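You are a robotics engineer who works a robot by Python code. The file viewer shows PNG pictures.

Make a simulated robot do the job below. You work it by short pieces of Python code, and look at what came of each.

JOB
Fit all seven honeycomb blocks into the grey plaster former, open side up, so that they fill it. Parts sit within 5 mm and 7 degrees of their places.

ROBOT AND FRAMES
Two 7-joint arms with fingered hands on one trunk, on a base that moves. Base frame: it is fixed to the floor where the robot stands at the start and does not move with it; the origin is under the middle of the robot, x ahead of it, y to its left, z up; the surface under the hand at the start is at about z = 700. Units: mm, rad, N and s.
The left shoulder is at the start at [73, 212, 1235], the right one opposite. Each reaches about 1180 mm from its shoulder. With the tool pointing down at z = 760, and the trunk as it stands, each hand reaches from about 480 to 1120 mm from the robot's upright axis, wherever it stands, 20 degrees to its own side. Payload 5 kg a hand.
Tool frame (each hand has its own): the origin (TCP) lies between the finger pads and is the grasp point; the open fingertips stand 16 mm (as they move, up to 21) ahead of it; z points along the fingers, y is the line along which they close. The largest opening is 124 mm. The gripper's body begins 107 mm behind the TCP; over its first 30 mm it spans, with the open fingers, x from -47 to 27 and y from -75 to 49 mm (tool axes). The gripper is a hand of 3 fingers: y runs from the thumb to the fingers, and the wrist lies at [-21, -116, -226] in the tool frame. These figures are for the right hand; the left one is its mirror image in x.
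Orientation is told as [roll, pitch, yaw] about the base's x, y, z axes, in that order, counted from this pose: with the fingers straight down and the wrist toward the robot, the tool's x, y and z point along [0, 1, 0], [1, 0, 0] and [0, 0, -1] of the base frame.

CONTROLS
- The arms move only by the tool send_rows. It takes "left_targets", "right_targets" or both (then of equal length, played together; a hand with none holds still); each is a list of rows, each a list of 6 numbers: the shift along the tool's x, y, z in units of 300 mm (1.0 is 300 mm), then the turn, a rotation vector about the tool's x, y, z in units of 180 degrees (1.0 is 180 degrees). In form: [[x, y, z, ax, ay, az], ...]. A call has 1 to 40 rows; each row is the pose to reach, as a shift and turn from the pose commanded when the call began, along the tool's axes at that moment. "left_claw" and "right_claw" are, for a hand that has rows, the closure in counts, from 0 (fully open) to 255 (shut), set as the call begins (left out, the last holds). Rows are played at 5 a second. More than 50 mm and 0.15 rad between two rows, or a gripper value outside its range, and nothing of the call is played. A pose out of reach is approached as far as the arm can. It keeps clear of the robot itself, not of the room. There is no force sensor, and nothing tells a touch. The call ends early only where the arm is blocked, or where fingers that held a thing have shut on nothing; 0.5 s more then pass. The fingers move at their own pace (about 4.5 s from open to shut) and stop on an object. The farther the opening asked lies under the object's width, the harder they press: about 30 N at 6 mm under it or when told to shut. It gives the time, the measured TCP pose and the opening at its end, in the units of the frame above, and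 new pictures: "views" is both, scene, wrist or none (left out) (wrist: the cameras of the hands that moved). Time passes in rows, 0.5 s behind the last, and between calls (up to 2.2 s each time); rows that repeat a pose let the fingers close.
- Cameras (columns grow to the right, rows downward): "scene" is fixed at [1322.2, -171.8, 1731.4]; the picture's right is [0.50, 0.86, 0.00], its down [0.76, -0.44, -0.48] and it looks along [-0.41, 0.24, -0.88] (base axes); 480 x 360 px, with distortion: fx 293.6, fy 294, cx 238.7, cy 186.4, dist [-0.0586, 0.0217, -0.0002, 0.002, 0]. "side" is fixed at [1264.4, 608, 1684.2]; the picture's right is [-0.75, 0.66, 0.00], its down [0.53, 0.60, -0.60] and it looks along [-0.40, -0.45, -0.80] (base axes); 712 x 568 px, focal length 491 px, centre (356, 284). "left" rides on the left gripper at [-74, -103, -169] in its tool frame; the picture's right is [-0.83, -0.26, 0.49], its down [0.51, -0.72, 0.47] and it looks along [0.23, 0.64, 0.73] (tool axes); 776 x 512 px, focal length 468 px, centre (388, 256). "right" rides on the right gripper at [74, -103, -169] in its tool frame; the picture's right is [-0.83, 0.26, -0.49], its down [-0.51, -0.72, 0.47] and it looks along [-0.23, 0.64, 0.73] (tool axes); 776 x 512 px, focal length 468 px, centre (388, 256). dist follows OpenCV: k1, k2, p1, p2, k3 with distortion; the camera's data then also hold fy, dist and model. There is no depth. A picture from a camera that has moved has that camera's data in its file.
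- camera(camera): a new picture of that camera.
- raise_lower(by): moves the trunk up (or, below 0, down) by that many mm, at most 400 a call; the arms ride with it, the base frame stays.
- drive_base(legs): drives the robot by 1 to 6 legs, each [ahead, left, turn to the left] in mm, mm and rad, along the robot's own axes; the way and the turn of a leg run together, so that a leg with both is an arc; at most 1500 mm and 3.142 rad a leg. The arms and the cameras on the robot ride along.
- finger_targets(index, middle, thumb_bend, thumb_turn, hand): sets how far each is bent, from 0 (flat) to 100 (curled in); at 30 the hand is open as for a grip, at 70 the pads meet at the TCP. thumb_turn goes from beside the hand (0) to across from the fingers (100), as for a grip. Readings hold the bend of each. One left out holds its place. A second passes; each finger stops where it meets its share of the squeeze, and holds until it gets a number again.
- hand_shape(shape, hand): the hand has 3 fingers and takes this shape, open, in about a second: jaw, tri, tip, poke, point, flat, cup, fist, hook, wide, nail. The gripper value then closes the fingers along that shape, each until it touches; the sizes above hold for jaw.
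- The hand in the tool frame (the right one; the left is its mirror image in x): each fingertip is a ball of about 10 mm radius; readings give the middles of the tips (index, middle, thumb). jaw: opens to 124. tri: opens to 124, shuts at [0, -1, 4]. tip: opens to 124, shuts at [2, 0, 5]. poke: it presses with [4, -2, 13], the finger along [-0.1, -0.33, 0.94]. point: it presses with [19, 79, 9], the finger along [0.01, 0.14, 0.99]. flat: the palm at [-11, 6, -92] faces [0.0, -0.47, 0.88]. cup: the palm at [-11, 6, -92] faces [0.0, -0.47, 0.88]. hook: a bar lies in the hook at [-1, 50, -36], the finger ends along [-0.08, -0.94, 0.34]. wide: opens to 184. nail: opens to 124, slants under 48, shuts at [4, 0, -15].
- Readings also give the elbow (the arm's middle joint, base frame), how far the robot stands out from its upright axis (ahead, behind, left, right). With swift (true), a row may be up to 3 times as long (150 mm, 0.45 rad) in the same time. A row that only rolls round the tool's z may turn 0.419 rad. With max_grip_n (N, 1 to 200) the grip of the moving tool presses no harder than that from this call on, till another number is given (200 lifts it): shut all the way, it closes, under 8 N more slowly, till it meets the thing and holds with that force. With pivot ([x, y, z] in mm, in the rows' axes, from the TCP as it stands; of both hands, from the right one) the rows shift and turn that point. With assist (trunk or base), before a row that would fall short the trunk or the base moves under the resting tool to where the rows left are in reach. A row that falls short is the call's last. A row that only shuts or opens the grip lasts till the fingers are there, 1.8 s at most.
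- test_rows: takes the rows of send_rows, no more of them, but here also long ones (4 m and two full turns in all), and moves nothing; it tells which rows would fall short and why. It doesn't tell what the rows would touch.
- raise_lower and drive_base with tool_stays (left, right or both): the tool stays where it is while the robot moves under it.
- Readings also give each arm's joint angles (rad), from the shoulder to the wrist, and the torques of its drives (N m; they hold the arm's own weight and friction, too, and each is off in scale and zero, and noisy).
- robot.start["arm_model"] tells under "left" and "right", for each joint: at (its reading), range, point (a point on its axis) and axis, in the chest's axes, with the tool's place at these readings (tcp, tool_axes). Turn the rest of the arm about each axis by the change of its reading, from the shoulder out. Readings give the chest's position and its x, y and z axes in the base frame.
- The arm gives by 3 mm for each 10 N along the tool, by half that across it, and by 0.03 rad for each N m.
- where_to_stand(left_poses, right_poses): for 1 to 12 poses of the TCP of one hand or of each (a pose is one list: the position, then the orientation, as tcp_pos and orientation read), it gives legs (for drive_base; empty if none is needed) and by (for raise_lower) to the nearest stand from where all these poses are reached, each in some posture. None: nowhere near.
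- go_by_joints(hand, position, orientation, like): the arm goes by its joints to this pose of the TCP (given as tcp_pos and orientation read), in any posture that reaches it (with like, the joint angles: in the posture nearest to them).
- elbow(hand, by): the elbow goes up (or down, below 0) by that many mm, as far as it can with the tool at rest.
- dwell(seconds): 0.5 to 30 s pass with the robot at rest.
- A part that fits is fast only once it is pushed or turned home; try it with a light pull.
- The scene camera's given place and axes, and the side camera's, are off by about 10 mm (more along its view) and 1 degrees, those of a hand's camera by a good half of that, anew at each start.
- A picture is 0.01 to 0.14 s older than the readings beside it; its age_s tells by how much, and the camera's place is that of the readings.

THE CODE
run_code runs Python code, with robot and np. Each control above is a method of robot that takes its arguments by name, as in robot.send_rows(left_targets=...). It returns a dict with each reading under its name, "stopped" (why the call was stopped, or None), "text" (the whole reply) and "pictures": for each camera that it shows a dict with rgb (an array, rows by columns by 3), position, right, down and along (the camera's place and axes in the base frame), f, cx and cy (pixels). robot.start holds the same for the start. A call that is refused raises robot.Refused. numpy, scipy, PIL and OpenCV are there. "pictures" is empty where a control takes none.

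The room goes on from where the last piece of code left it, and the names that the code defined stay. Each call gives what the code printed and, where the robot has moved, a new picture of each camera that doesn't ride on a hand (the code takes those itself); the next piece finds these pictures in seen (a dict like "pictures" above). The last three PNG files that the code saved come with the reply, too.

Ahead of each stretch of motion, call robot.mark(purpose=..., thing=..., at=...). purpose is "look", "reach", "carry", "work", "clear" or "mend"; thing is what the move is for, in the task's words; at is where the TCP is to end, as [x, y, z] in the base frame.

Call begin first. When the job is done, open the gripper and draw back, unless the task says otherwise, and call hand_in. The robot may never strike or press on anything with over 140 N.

Request:
begin()

```text
The code runs in /workdir/runs/start0.
t: 0.0
left_tcp_pos: [617.8, 322.8, 952.8]
left_orientation: [0.0, 0.0, 0.0]
left_finger_gap: 123.8
left_shape: jaw
left_bend: [30.0, 30.0, 30.0, 97.0]
left_fingertips: [[-9.2, 71.3, 4.2], [15.4, 71.5, 5.0], [-0.1, -72.4, 1.8]]
left_joint angles: [0.775, 0.485, 0.084, 2.274, 0.511, -1.88, 0.26]
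left_joint torques: [24.29, 14.8, 7.1, 10.29, -0.15, 1.37, 0.05]
left_elbow: [230.2, 439.5, 844.1]
right_tcp_pos: [737.2, -265.9, 968.1]
right_orientation: [0.0, 0.0, -0.002]
right_finger_gap: 123.8
right_shape: jaw
right_bend: [30.0, 30.0, 30.0, 97.0]
right_fingertips: [[9.1, 71.0, 4.6], [-15.6, 72.1, 4.8], [0.2, -72.4, 1.5]]
right_joint angles: [1.016, 0.204, 0.023, 2.009, 0.218, -1.894, 0.07]
right_joint torques: [36.37, 3.55, 5.18, 11.22, 0.02, 1.5, -0.33]
right_elbow: [345.6, -306.6, 854.1]
trunk travel left (down, up): [-430.0, 134.0]
robot x, y, heading: [-1.0, -3.0, 0.003]
stands out: [833.0, 260.0, 522.0, 379.0]
chest position: [54.2, 0.6, 1243.9]
chest axes: [[0.887, 0.0, -0.4618], [0.0, 1.0, 0.0], [0.4618, 0.0, 0.887]]
at 0 s; pictures: scene, side
```

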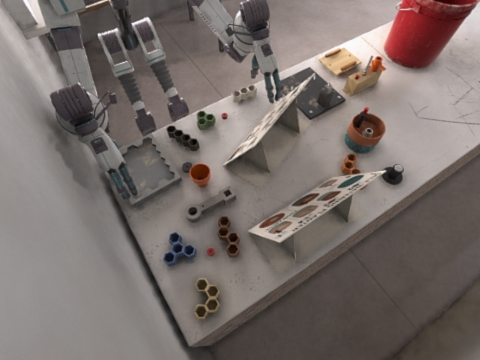

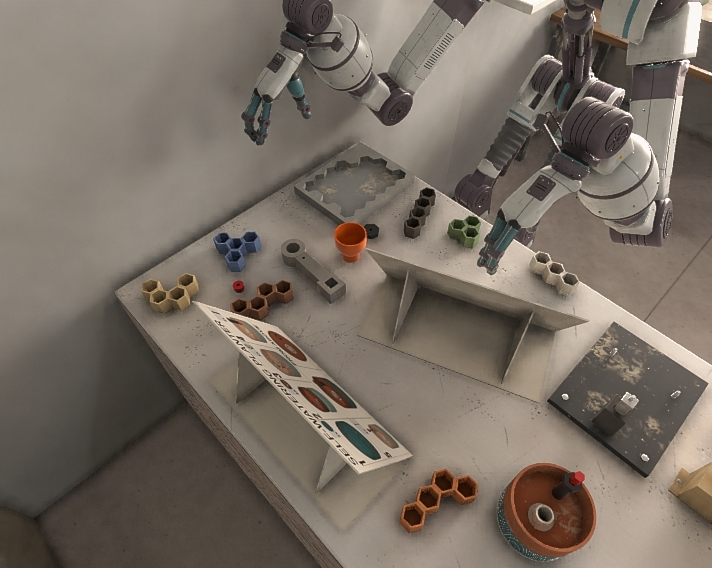

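```python
from PIL import Image
import cv2, os
print(robot.start.keys())
print(robot.start['arm_model'])
P={}
for c in ['scene','side','left','right']:
    r=robot.camera(camera=c)
    P[c]=r['pictures'][c]
    print(c,{k:v for k,v in P[c].items() if k!='rgb'})
def save(rgb,name,s=1,box=None):
    im=Image.fromarray(np.asarray(rgb).astype(np.uint8))
    if box: im=im.crop(box)
    if s!=1: im=im.resize((int(im.width*s),int(im.height*s)),Image.BICUBIC)
    im.save(name)
save(P['left']['rgb'],'l.png',1.5);save(P['right']['rgb'],'r.png',1.5);save(P['scene']['rgb'],'s.png',3)
```

```text
dict_keys(['stopped', 'text', 't', 'left_tcp_pos', 'left_orientation', 'left_finger_gap', 'left_shape', 'left_bend', 'left_fingertips', 'left_joint angles', 'left_joint torques', 'left_elbow', 'right_tcp_pos', 'right_orientation', 'right_finger_gap', 'right_shape', 'right_bend', 'right_fingertips', 'right_joint angles', 'right_joint torques', 'right_elbow', 'trunk travel left (down, up)', 'robot x, y, heading', 'stands out', 'chest position', 'chest axes', 'pictures', 'arm_model'])
{'left': {'at': [0.7751, 0.4852, 0.0843, 2.27434, 0.51068, -1.88059, 0.2604], 'range': [[-1.15192, 2.96706], [-0.40143, 2.56563], [-2.56563, 2.56563], [0.03491, 2.51327], [-2.86234, 2.86234], [-2.00713, 2.00713], [-3.00197, 3.00197]], 'point': [[20.0, 127.9, 0.0], [20.0, 211.7, 0.0], [108.8, 278.7, -90.7], [340.7, 437.5, -276.2], [390.7, 417.4, -140.8], [427.2, 343.9, 148.1], [476.8, 343.9, 124.4]], 'axis': [[0.0, -1.0, 0.0], [0.7143, 0.0, 0.6998], [-0.619, -0.4665, 0.6319], [0.3854, -0.8814, -0.2731], [-0.1214, 0.245, -0.9619], [-0.1108, -0.9664, -0.2321], [-0.9024, 0.0, 0.4308]], 'slides': [False, False, False, False, False, False, False], 'tcp': [634.0, 322.5, 1.5], 'tool_axes': [[-0.0001, 1.0, -0.0002], [0.8872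, 0.0001, 0.4614], [0.4614, -0.0001, -0.8872]]}, 'right': {'at': [1.01543, 0.20508, 0.02269, 2.00905, 0.21764, -1.89403, 0.07016], 'range': [[-1.15192, 2.96706], [-0.40143, 2.56563], [-2.56563, 2.56563], [0.03491, 2.51327], [-2.86234, 2.86234], [-2.00713, 2.00713], [-3.00197, 3.00197]], 'point': [[20.0, -128.0, 0.0], [20.0, -211.7, 0.0], [139.4, -241.0, -74.1], [436.8, -310.0, -216.4], [488.9, -307.5, -80.2], [525.1, -287.6, 217.2], [574.8, -287.6, 193.5]], 'axis': [[0.0, -1.0, 0.0], [-0.5273, 0.0, -0.8497], [0.8319, -0.2036, -0.5162], [-0.1849, -0.9788, 0.0881], [0.1208, 0.0663, 0.9905], [0.0301, -0.9976, 0.0631], [0.9025, 0.0, -0.4308]], 'slides': [False, False, False, False, False, False, False], 'tcp': [731.9, -266.3, 70.6], 'tool_axes': [[0.0001, 1.0, 0.0001], [0.8871, -0.0001, 0.4615], [0.4615, 0.0001, -0.8871]]}}
scene {'position': array([1322.2, -171.8, 1731.4]), 'right': array([0.5032, 0.8642, 0.    ]), 'down': array([ 0.7591, -0.442 , -0.4779]), 'along': array([-0.413 ,  0.2405, -0.8784]), 'f': 293.6, 'cx': 238.7, 'cy': 186.4, 'fy': 294.0, 'dist': array([-0.0586,  0.0217, -0.0002,  0.002 ,  0.    ]), 'model': 'radial', 'age_s': 0.061}
side {'position': array([1264.4,  608. , 1684.2]), 'right': array([-0.7482,  0.6635,  0.    ]), 'down': array([ 0.5303,  0.598 , -0.601 ]), 'along': array([-0.3987, -0.4496, -0.7993]), 'f': 490.7, 'cx': 356.0, 'cy': 284.0, 'age_s': 0.106}
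left {'position': array([ 515.2,  249.1, 1122. ]), 'right': array([-0.2618, -0.8305, -0.4915]), 'down': array([-0.7218,  0.5066, -0.4716]), 'along': array([ 0.6407,  0.2312, -0.7321]), 'f': 468.3, 'cx': 388.0, 'cy': 256.0, 'age_s': 0.021}
right {'position': array([ 633.2, -191.3, 1138.4]), 'right': array([ 0.2627, -0.8295,  0.4928]), 'down': array([-0.7217, -0.508 , -0.4703]), 'along': array([ 0.6405, -0.2321, -0.732 ]), 'f': 468.3, 'cx': 388.0, 'cy': 256.0, 'age_s': 0.023}
at 0 s; pictures: l.png, r.png, s.png
```

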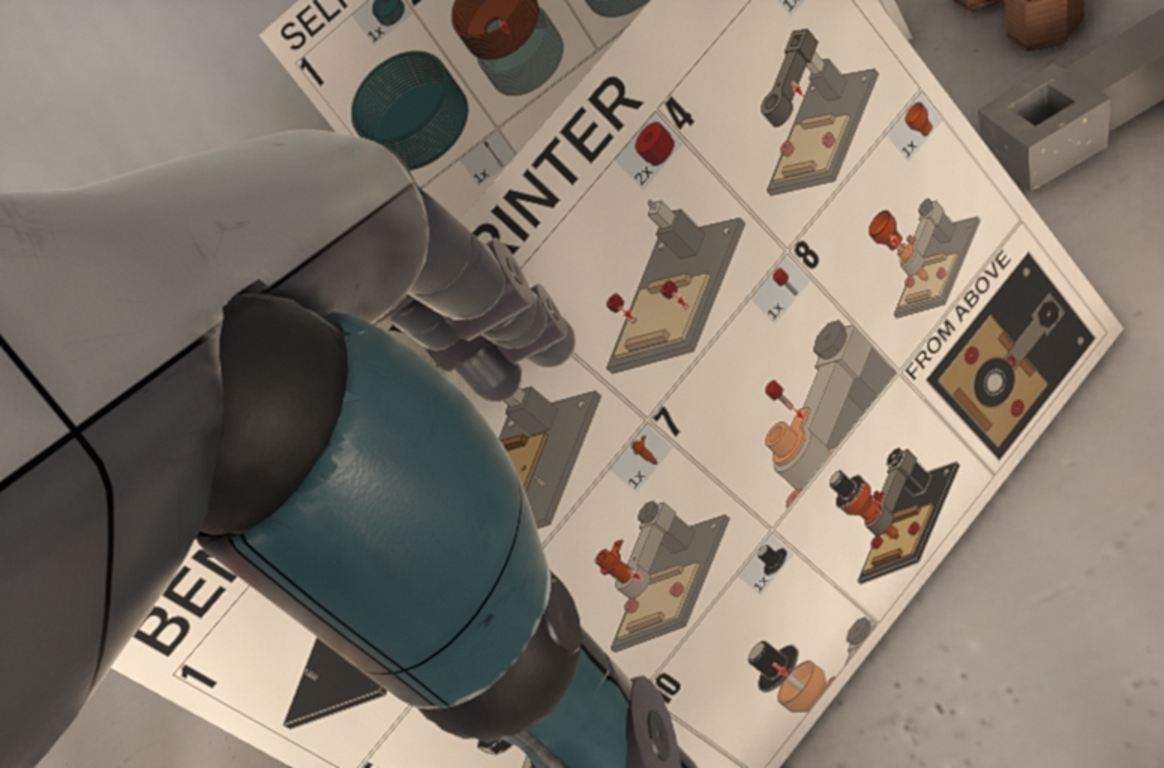

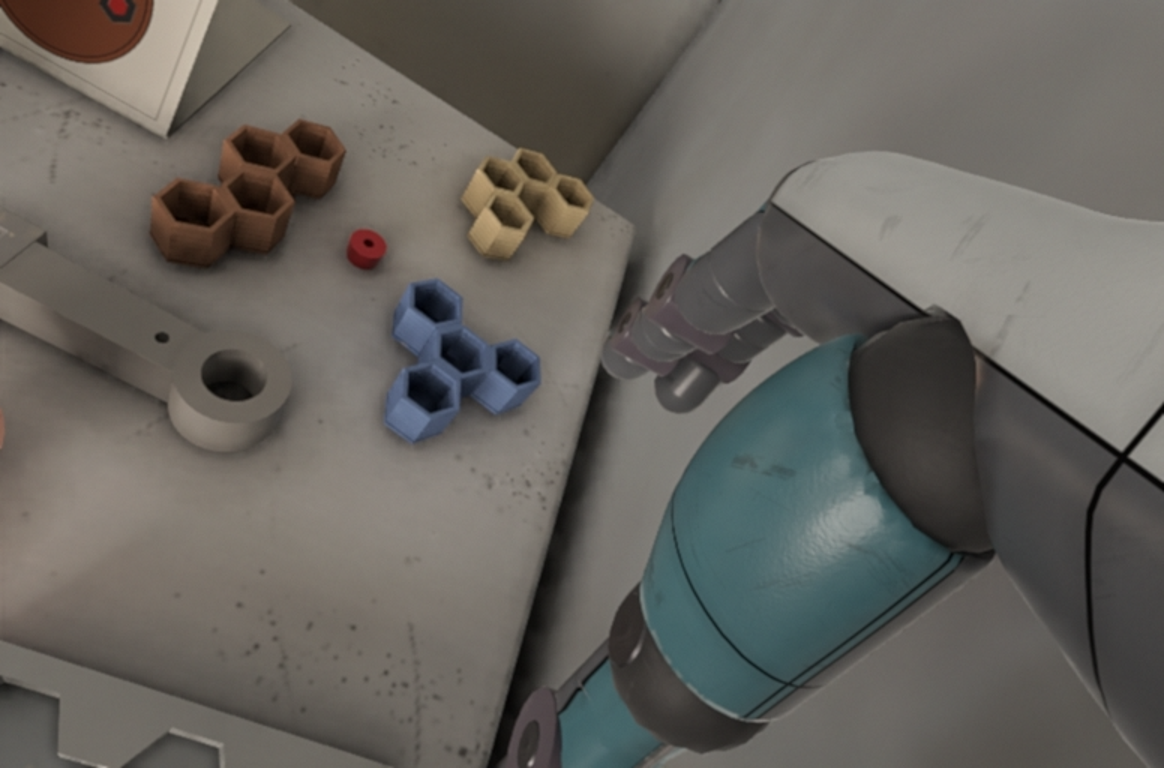

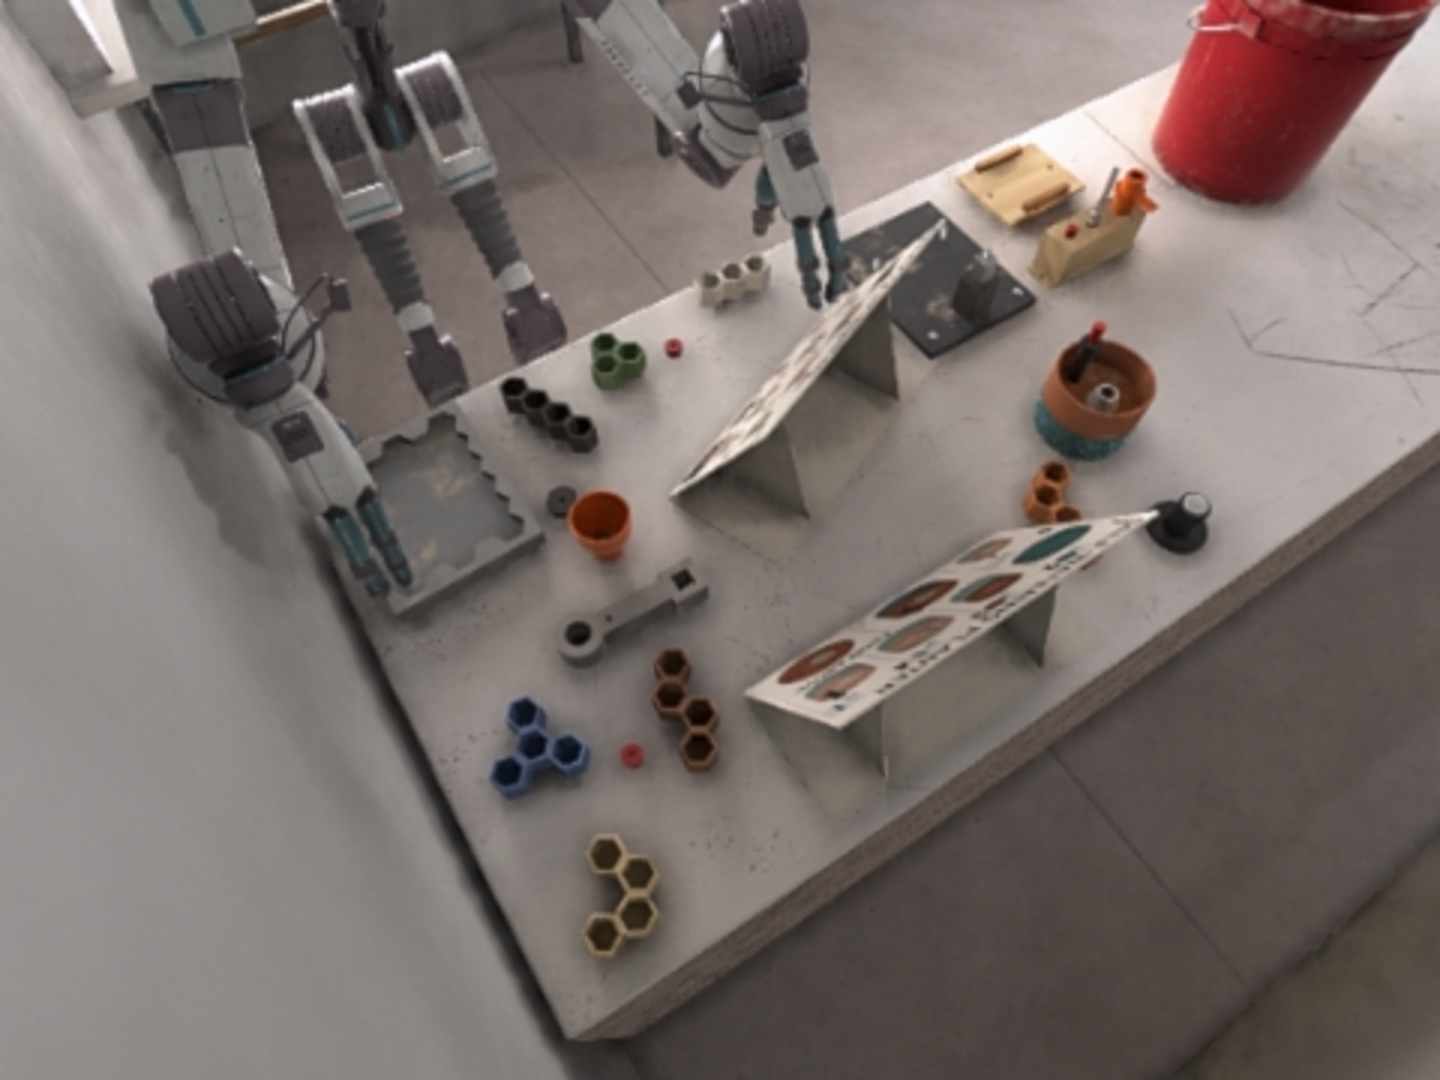

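```python
def grab(c,n=1):
    acc=None
    for i in range(n):
        p=robot.camera(camera=c)['pictures'][c]
        a=p['rgb'].astype(float)
        acc=a if acc is None else acc+a
    p=dict(p);p['rgb']=np.clip(acc/n+0.5,0,255).astype(np.uint8)
    return p
a=grab('side');b=grab('side')
print(np.abs(a['rgb'].astype(float)-b['rgb']).mean())
def proj(p,X):
    X=np.asarray(X,float)
    d=X-np.asarray(p['position'])
    z=d@p['along'];x=d@p['right']/z;y=d@p['down']/z
    if 'dist' in p:
        k1,k2,p1,p2,k3=p['dist'];r2=x*x+y*y
        k=1+k1*r2+k2*r2**2+k3*r2**3
        x,y=x*k+2*p1*x*y+p2*(r2+2*x*x),y*k+p1*(r2+2*y*y)+2*p2*x*y
    return np.stack([p['cx']+p['f']*x,p['cy']+p.get('fy',p['f'])*y],-1)
def ray(p,uv):
    uv=np.asarray(uv,float)
    x=(uv[...,0]-p['cx'])/p['f'];y=(uv[...,1]-p['cy'])/p.get('fy',p['f'])
    if 'dist' in p:
        k1,k2,p1,p2,k3=p['dist'];x0,y0=x,y
        for i in range(10):
            r2=x*x+y*y;k=1+k1*r2+k2*r2**2+k3*r2**3
            x,y=(x0-2*p1*x*y-p2*(r2+2*x*x))/k,(y0-p1*(r2+2*y*y)-2*p2*x*y)/k
    return x[...,None]*p['right']+y[...,None]*p['down']+p['along']
def back(p,uv,z):
    d=ray(p,uv);t=(z-p['position'][2])/d[...,2]
    return p['position']+t[...,None]*d
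def ortho(p,x0,x1,y0,y1,z,s=3,grid=50):
    # up = +x, left=+y
    xs=x1-np.arange(int((x1-x0)*s))/s; ys=y1-np.arange(int((y1-y0)*s))/s
    X,Y=np.meshgrid(xs,ys,indexing='ij')
    uv=proj(p,np.stack([X,Y,np.full_like(X,z)],-1)).astype(np.float32)
    im=cv2.remap(np.ascontiguousarray(p['rgb']),uv[...,0],uv[...,1],cv2.INTER_CUBIC)
    if grid:
        for x in np.arange(np.ceil(x0/grid)*grid,x1,grid):
            r=int((x1-x)*s);cv2.line(im,(0,r),(12,r),(255,255,0),1);cv2.putText(im,str(int(x)),(14,r+4),0,0.4,(255,255,0),1)
            for y in np.arange(np.ceil(y0/grid)*grid,y1,grid):
                cv2.circle(im,(int((y1-y)*s),r),1,(255,255,0),-1)
        for y in np.arange(np.ceil(y0/grid)*grid,y1,grid):
            c=int((y1-y)*s);cv2.line(im,(c,0),(c,12),(255,255,0),1);cv2.putText(im,str(int(y)),(c-14,24),0,0.4,(255,255,0),1)
    return im
P0={c:grab(c,8) for c in ['scene','side','left','right']}
save(P0['side']['rgb'],'a.png',7,(280,130,490,270))
save(ortho(P0['side'],350,1250,-450,650,700,1.2),'b.png')
save(ortho(P0['scene'],350,1250,-450,650,700,1.2),'c.png')
```

```text
0.7997787756501556
at 0 s; pictures: a.png, b.png, c.png
```

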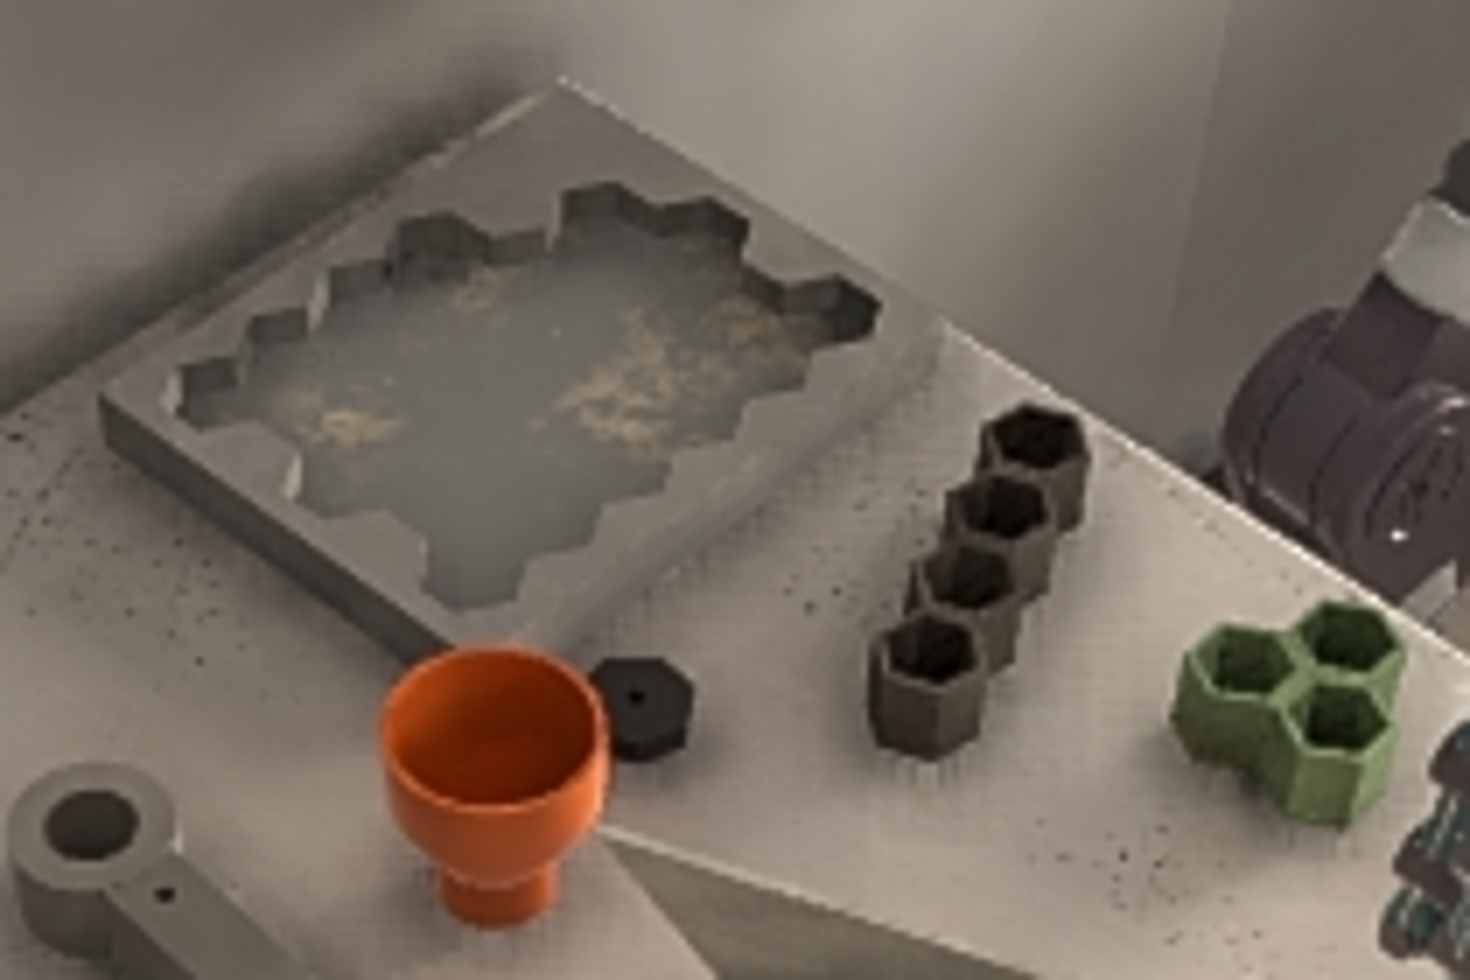

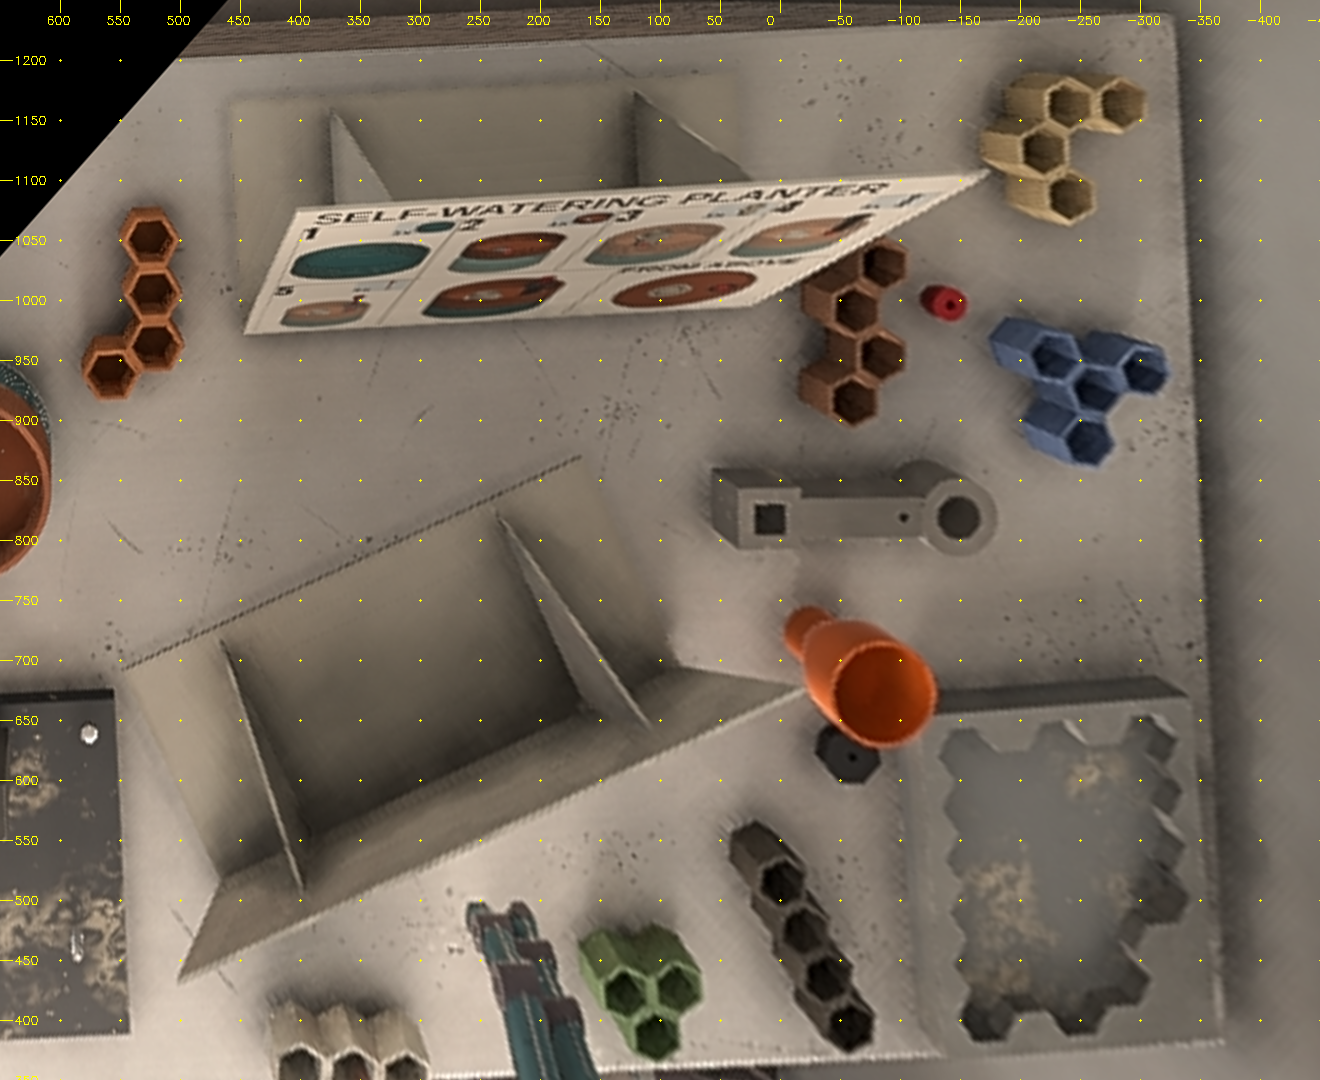

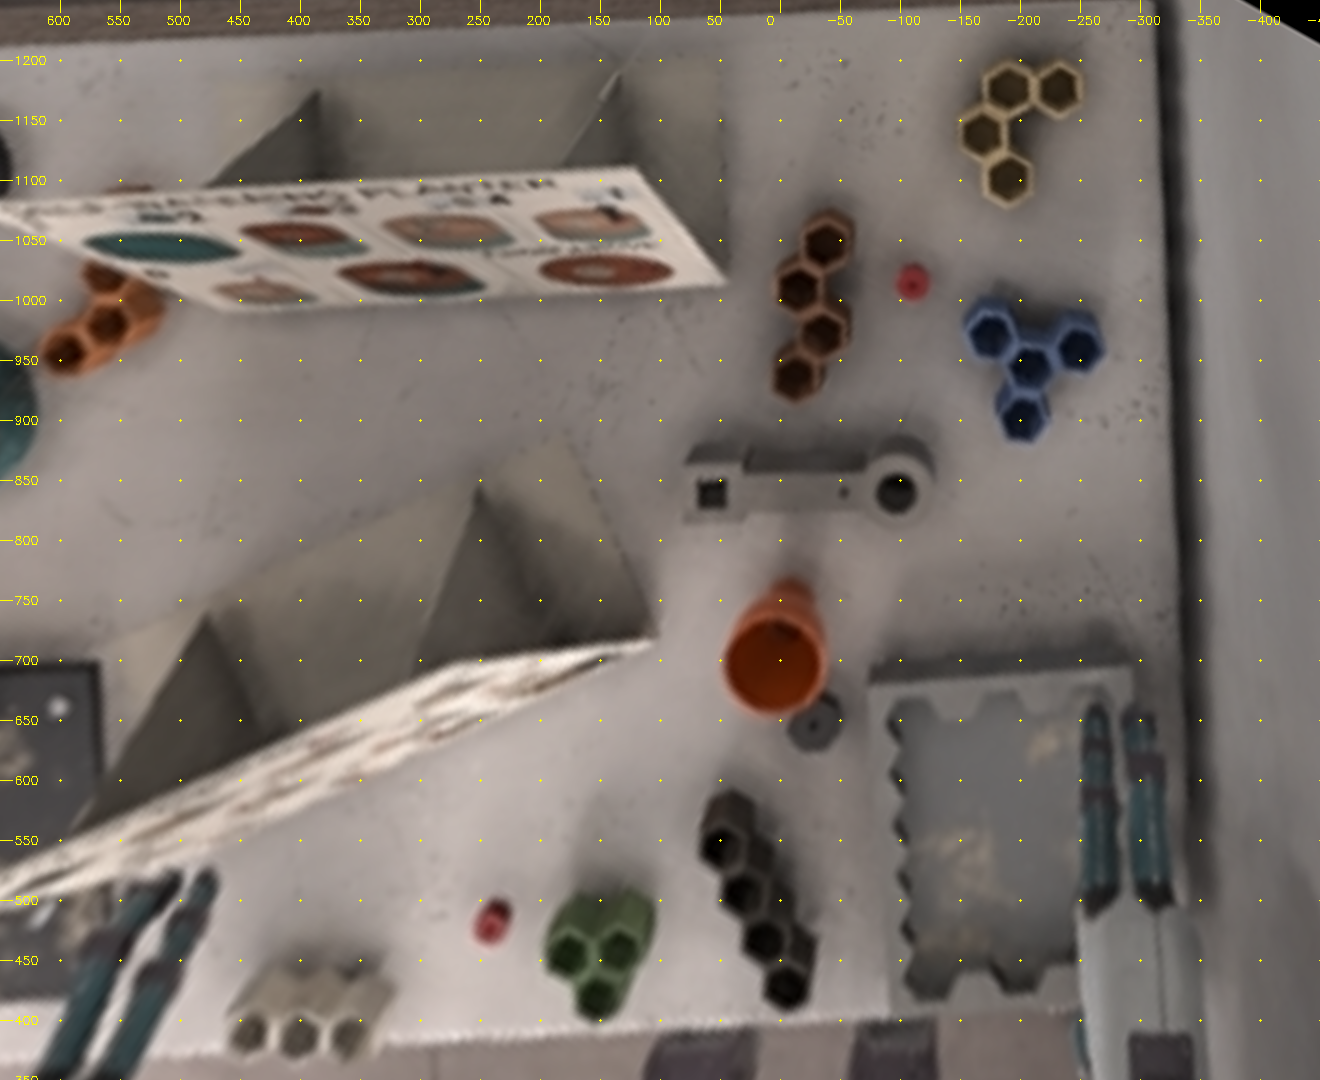

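```python
def enh(im,lo=1,hi=99.5):
    a,b=np.percentile(im,[lo,hi]);return np.clip((im.astype(float)-a)/(b-a)*255,0,255).astype(np.uint8)
save(enh(ortho(P0['side'],380,710,-370,-80,722,3.5,0)),'b.png')
save(enh(ortho(P0['scene'],390,720,-350,-60,722,3.5,0)),'c.png')
save(enh(ortho(P0['right'],640,1250,-350,60,740,2.2,50)),'a.png')
```

```text
at 0 s; pictures: b.png, c.png, a.png
```

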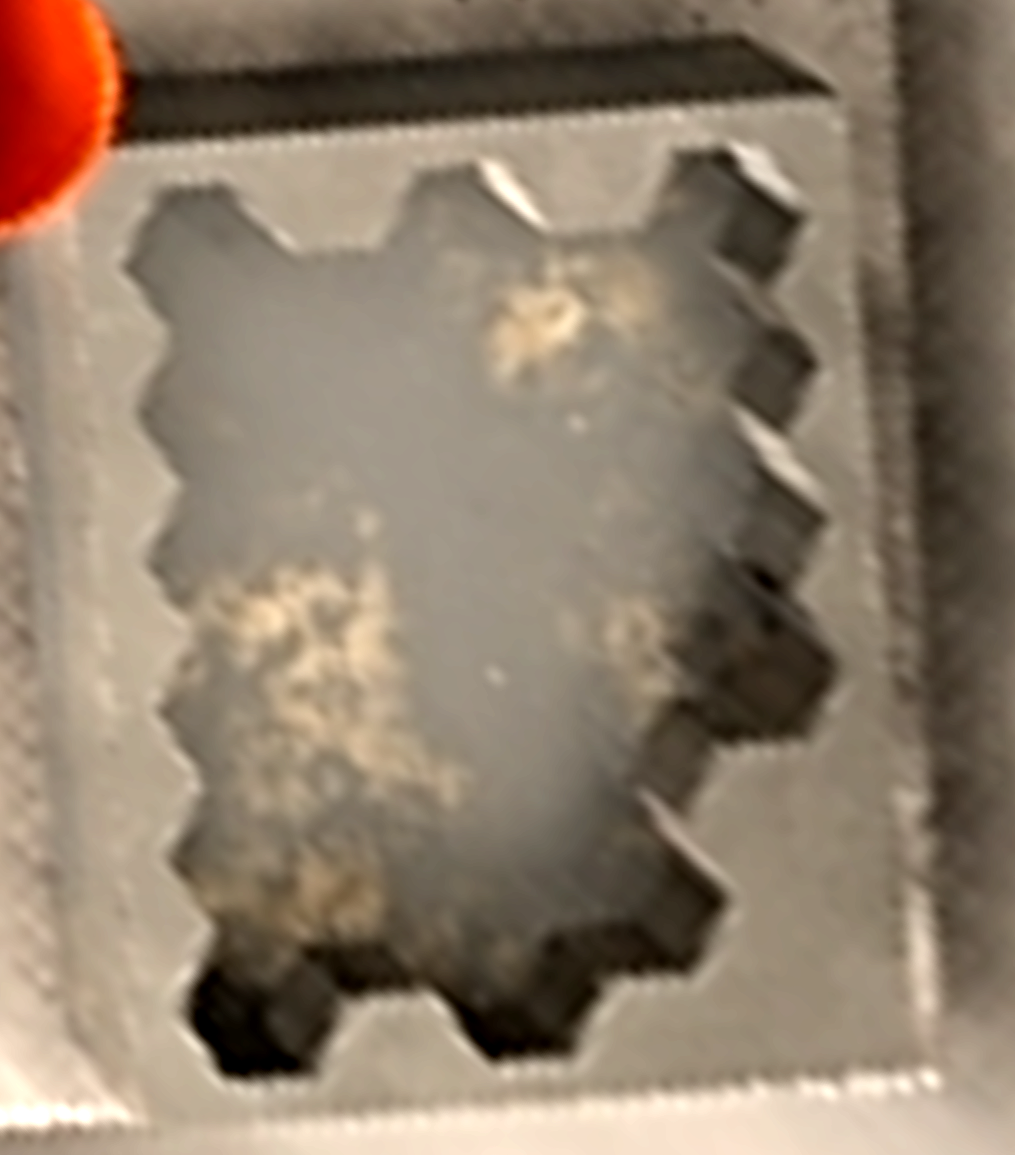

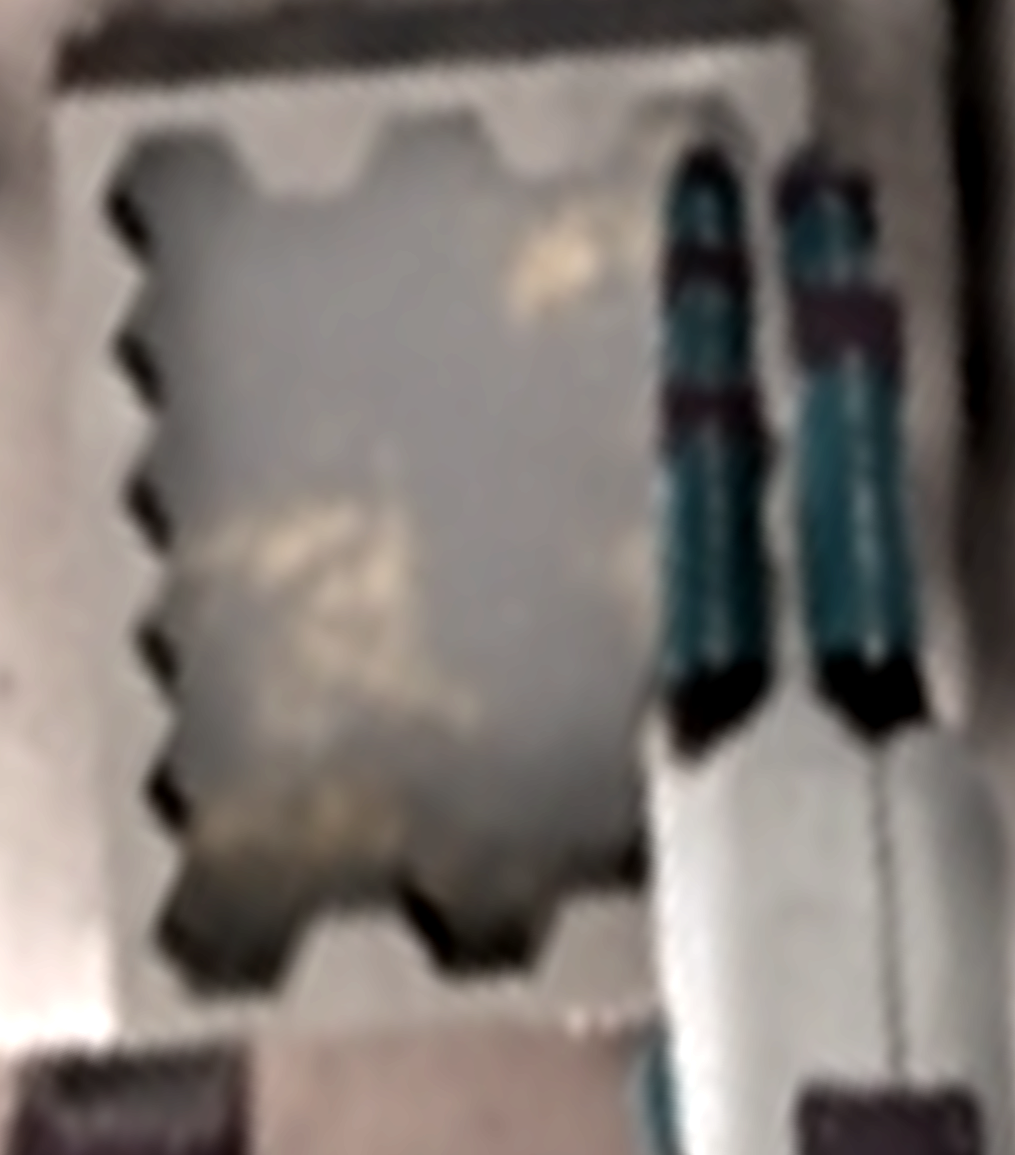

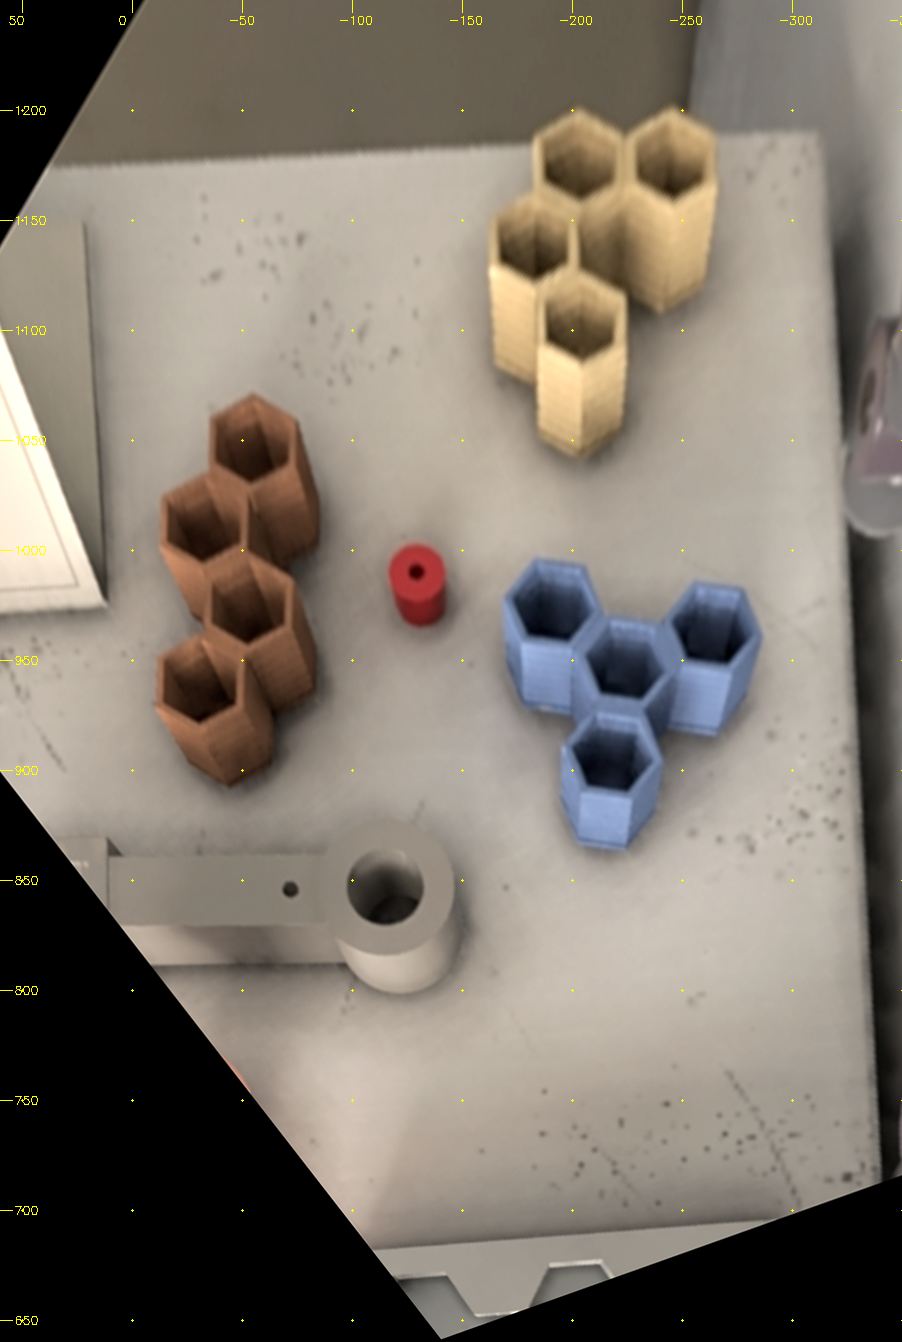

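```python
# lattice: cell (c, h): column c (toward -y), h = half rows toward -x
cells=[(0,h) for h in range(0,11,2)]+[(1,h) for h in range(1,10,2)]+[(2,h) for h in range(0,11,2)]+[(3,h) for h in range(1,10,2)]+[(4,h) for h in range(0,7,2)]
def cxy(c): return np.array([-c[1]/2,-c[0]*np.sqrt(3)/2])
def R2(a): return np.array([[np.cos(a),-np.sin(a)],[np.sin(a),np.cos(a)]])
raw={'orange':[(1053,525),(1010,523),(965,521),(943,558)],
'brown':[(1050,-54),(1013,-33),(976,-53),(939,-31)],
'yellow':[(1178,-245),(1177,-203),(1140,-182),(1104,-204)],
'blue':[(950,-224),(908,-218),(975,-190),(965,-262)],
'black':[(515,-2),(475,-20),(435,-39),(395,-58)],
'green':[(427,129),(429,85),(388,104)],
'white':[(360,400),(358,356),(356,312)]}
shape={};ang0={}
for k,v in raw.items():
    v=np.array(v,float);d=v[1]-v[0];a=np.arctan2(d[1],d[0]);L=np.linalg.norm(d)
    w=(v-v[0])@R2(a)/L
    w=np.stack([np.round(w[:,0]*2)/2,np.round(w[:,1]/0.8660254)*0.8660254],1)
    shape[k]=w;ang0[k]=a;print(k,np.degrees(a),w.round(2).tolist())
opts={}
for k,w in shape.items():
    o={}
    for r in range(6):
        ww=w@R2(r*np.pi/3).T
        for c in cells:
            q=ww+cxy(c)
            cc=[(int(round(-p[1]/0.8660254)),int(round(-p[0]*2))) for p in q]
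            if all(x in cells for x in cc): o.setdefault(frozenset(cc),[]).append((r,cc))
    opts[k]=o
sols=[]
def rec(left,used,cur):
    if not left: sols.append(dict(cur));return
    c=min(set(cells)-used)
    for k in left:
        for s in opts[k]:
            if c in s and not (s&used): rec([x for x in left if x!=k],used|s,cur+[(k,s)])
rec(list(shape),frozenset(),[])
print(len(sols))
col={'orange':(230,120,40),'brown':(130,70,40),'yellow':(220,200,110),'blue':(90,120,210),'black':(50,50,50),'green':(80,150,70),'white':(235,235,225)}
def wrap(a): return (a+np.pi)%(2*np.pi)-np.pi
n=len(sols);W=min(n,7);img=np.full((((n+W-1)//W)*210,W*180,3),160,np.uint8)
for i,s in enumerate(sols):
    ox,oy=(i%W)*180+35,(i//W)*210+45
    for k,cs in s.items():
        for c in cs:
            p=cxy(c);pts=np.array([[ox-p[1]*28+15.5*np.cos(t),oy-p[0]*28+15.5*np.sin(t)] for t in np.arange(6)*np.pi/3]).astype(np.int32)
            cv2.fillPoly(img,[pts],col[k])
    cv2.putText(img,str(i),(ox,oy-22),0,0.6,(0,0,0),2)
    print(i,{k:[int(np.degrees(wrap(r*np.pi/3+0.07-ang0[k]))) for r,cc in opts[k][s[k]]] for k in shape})
save(img,'a.png')
```

```text
orange -177.33699923393286 [[0.0, 0.0], [1.0, -0.0], [2.0, -0.0], [2.5, -0.87]]
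brown 150.4221613187387 [[0.0, 0.0], [1.0, -0.0], [1.5, 0.87], [2.5, 0.87]]
yellow 91.36392753160293 [[0.0, 0.0], [1.0, 0.0], [1.5, 0.87], [1.0, 1.73]]
blue 171.86989764584402 [[0.0, 0.0], [1.0, 0.0], [-0.5, -0.87], [-0.5, 0.87]]
black -155.77225468204585 [[0.0, 0.0], [1.0, 0.0], [2.0, 0.0], [3.0, 0.0]]
green -87.39743779750019 [[0.0, 0.0], [1.0, -0.0], [0.5, -0.87]]
white -92.6025622024998 [[0.0, 0.0], [1.0, -0.0], [2.0, -0.0]]
1
0 {'orange': [-178], 'brown': [-86, 93], 'yellow': [92], 'blue': [-107, 12, 132], 'black': [159, -20], 'green': [91, -148, -28], 'white': [96, -83]}
at 0 s; pictures: a.png
```

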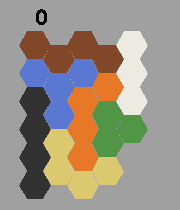

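```python
save(P0['right']['rgb'],'a.png',10,(250,175,370,305))
save(P0['side']['rgb'],'b.png',6,(225,0,430,160))
save(P0['side']['rgb'],'c.png',6,(460,90,680,285))
```

```text
at 0 s; pictures: a.png, b.png, c.png
```

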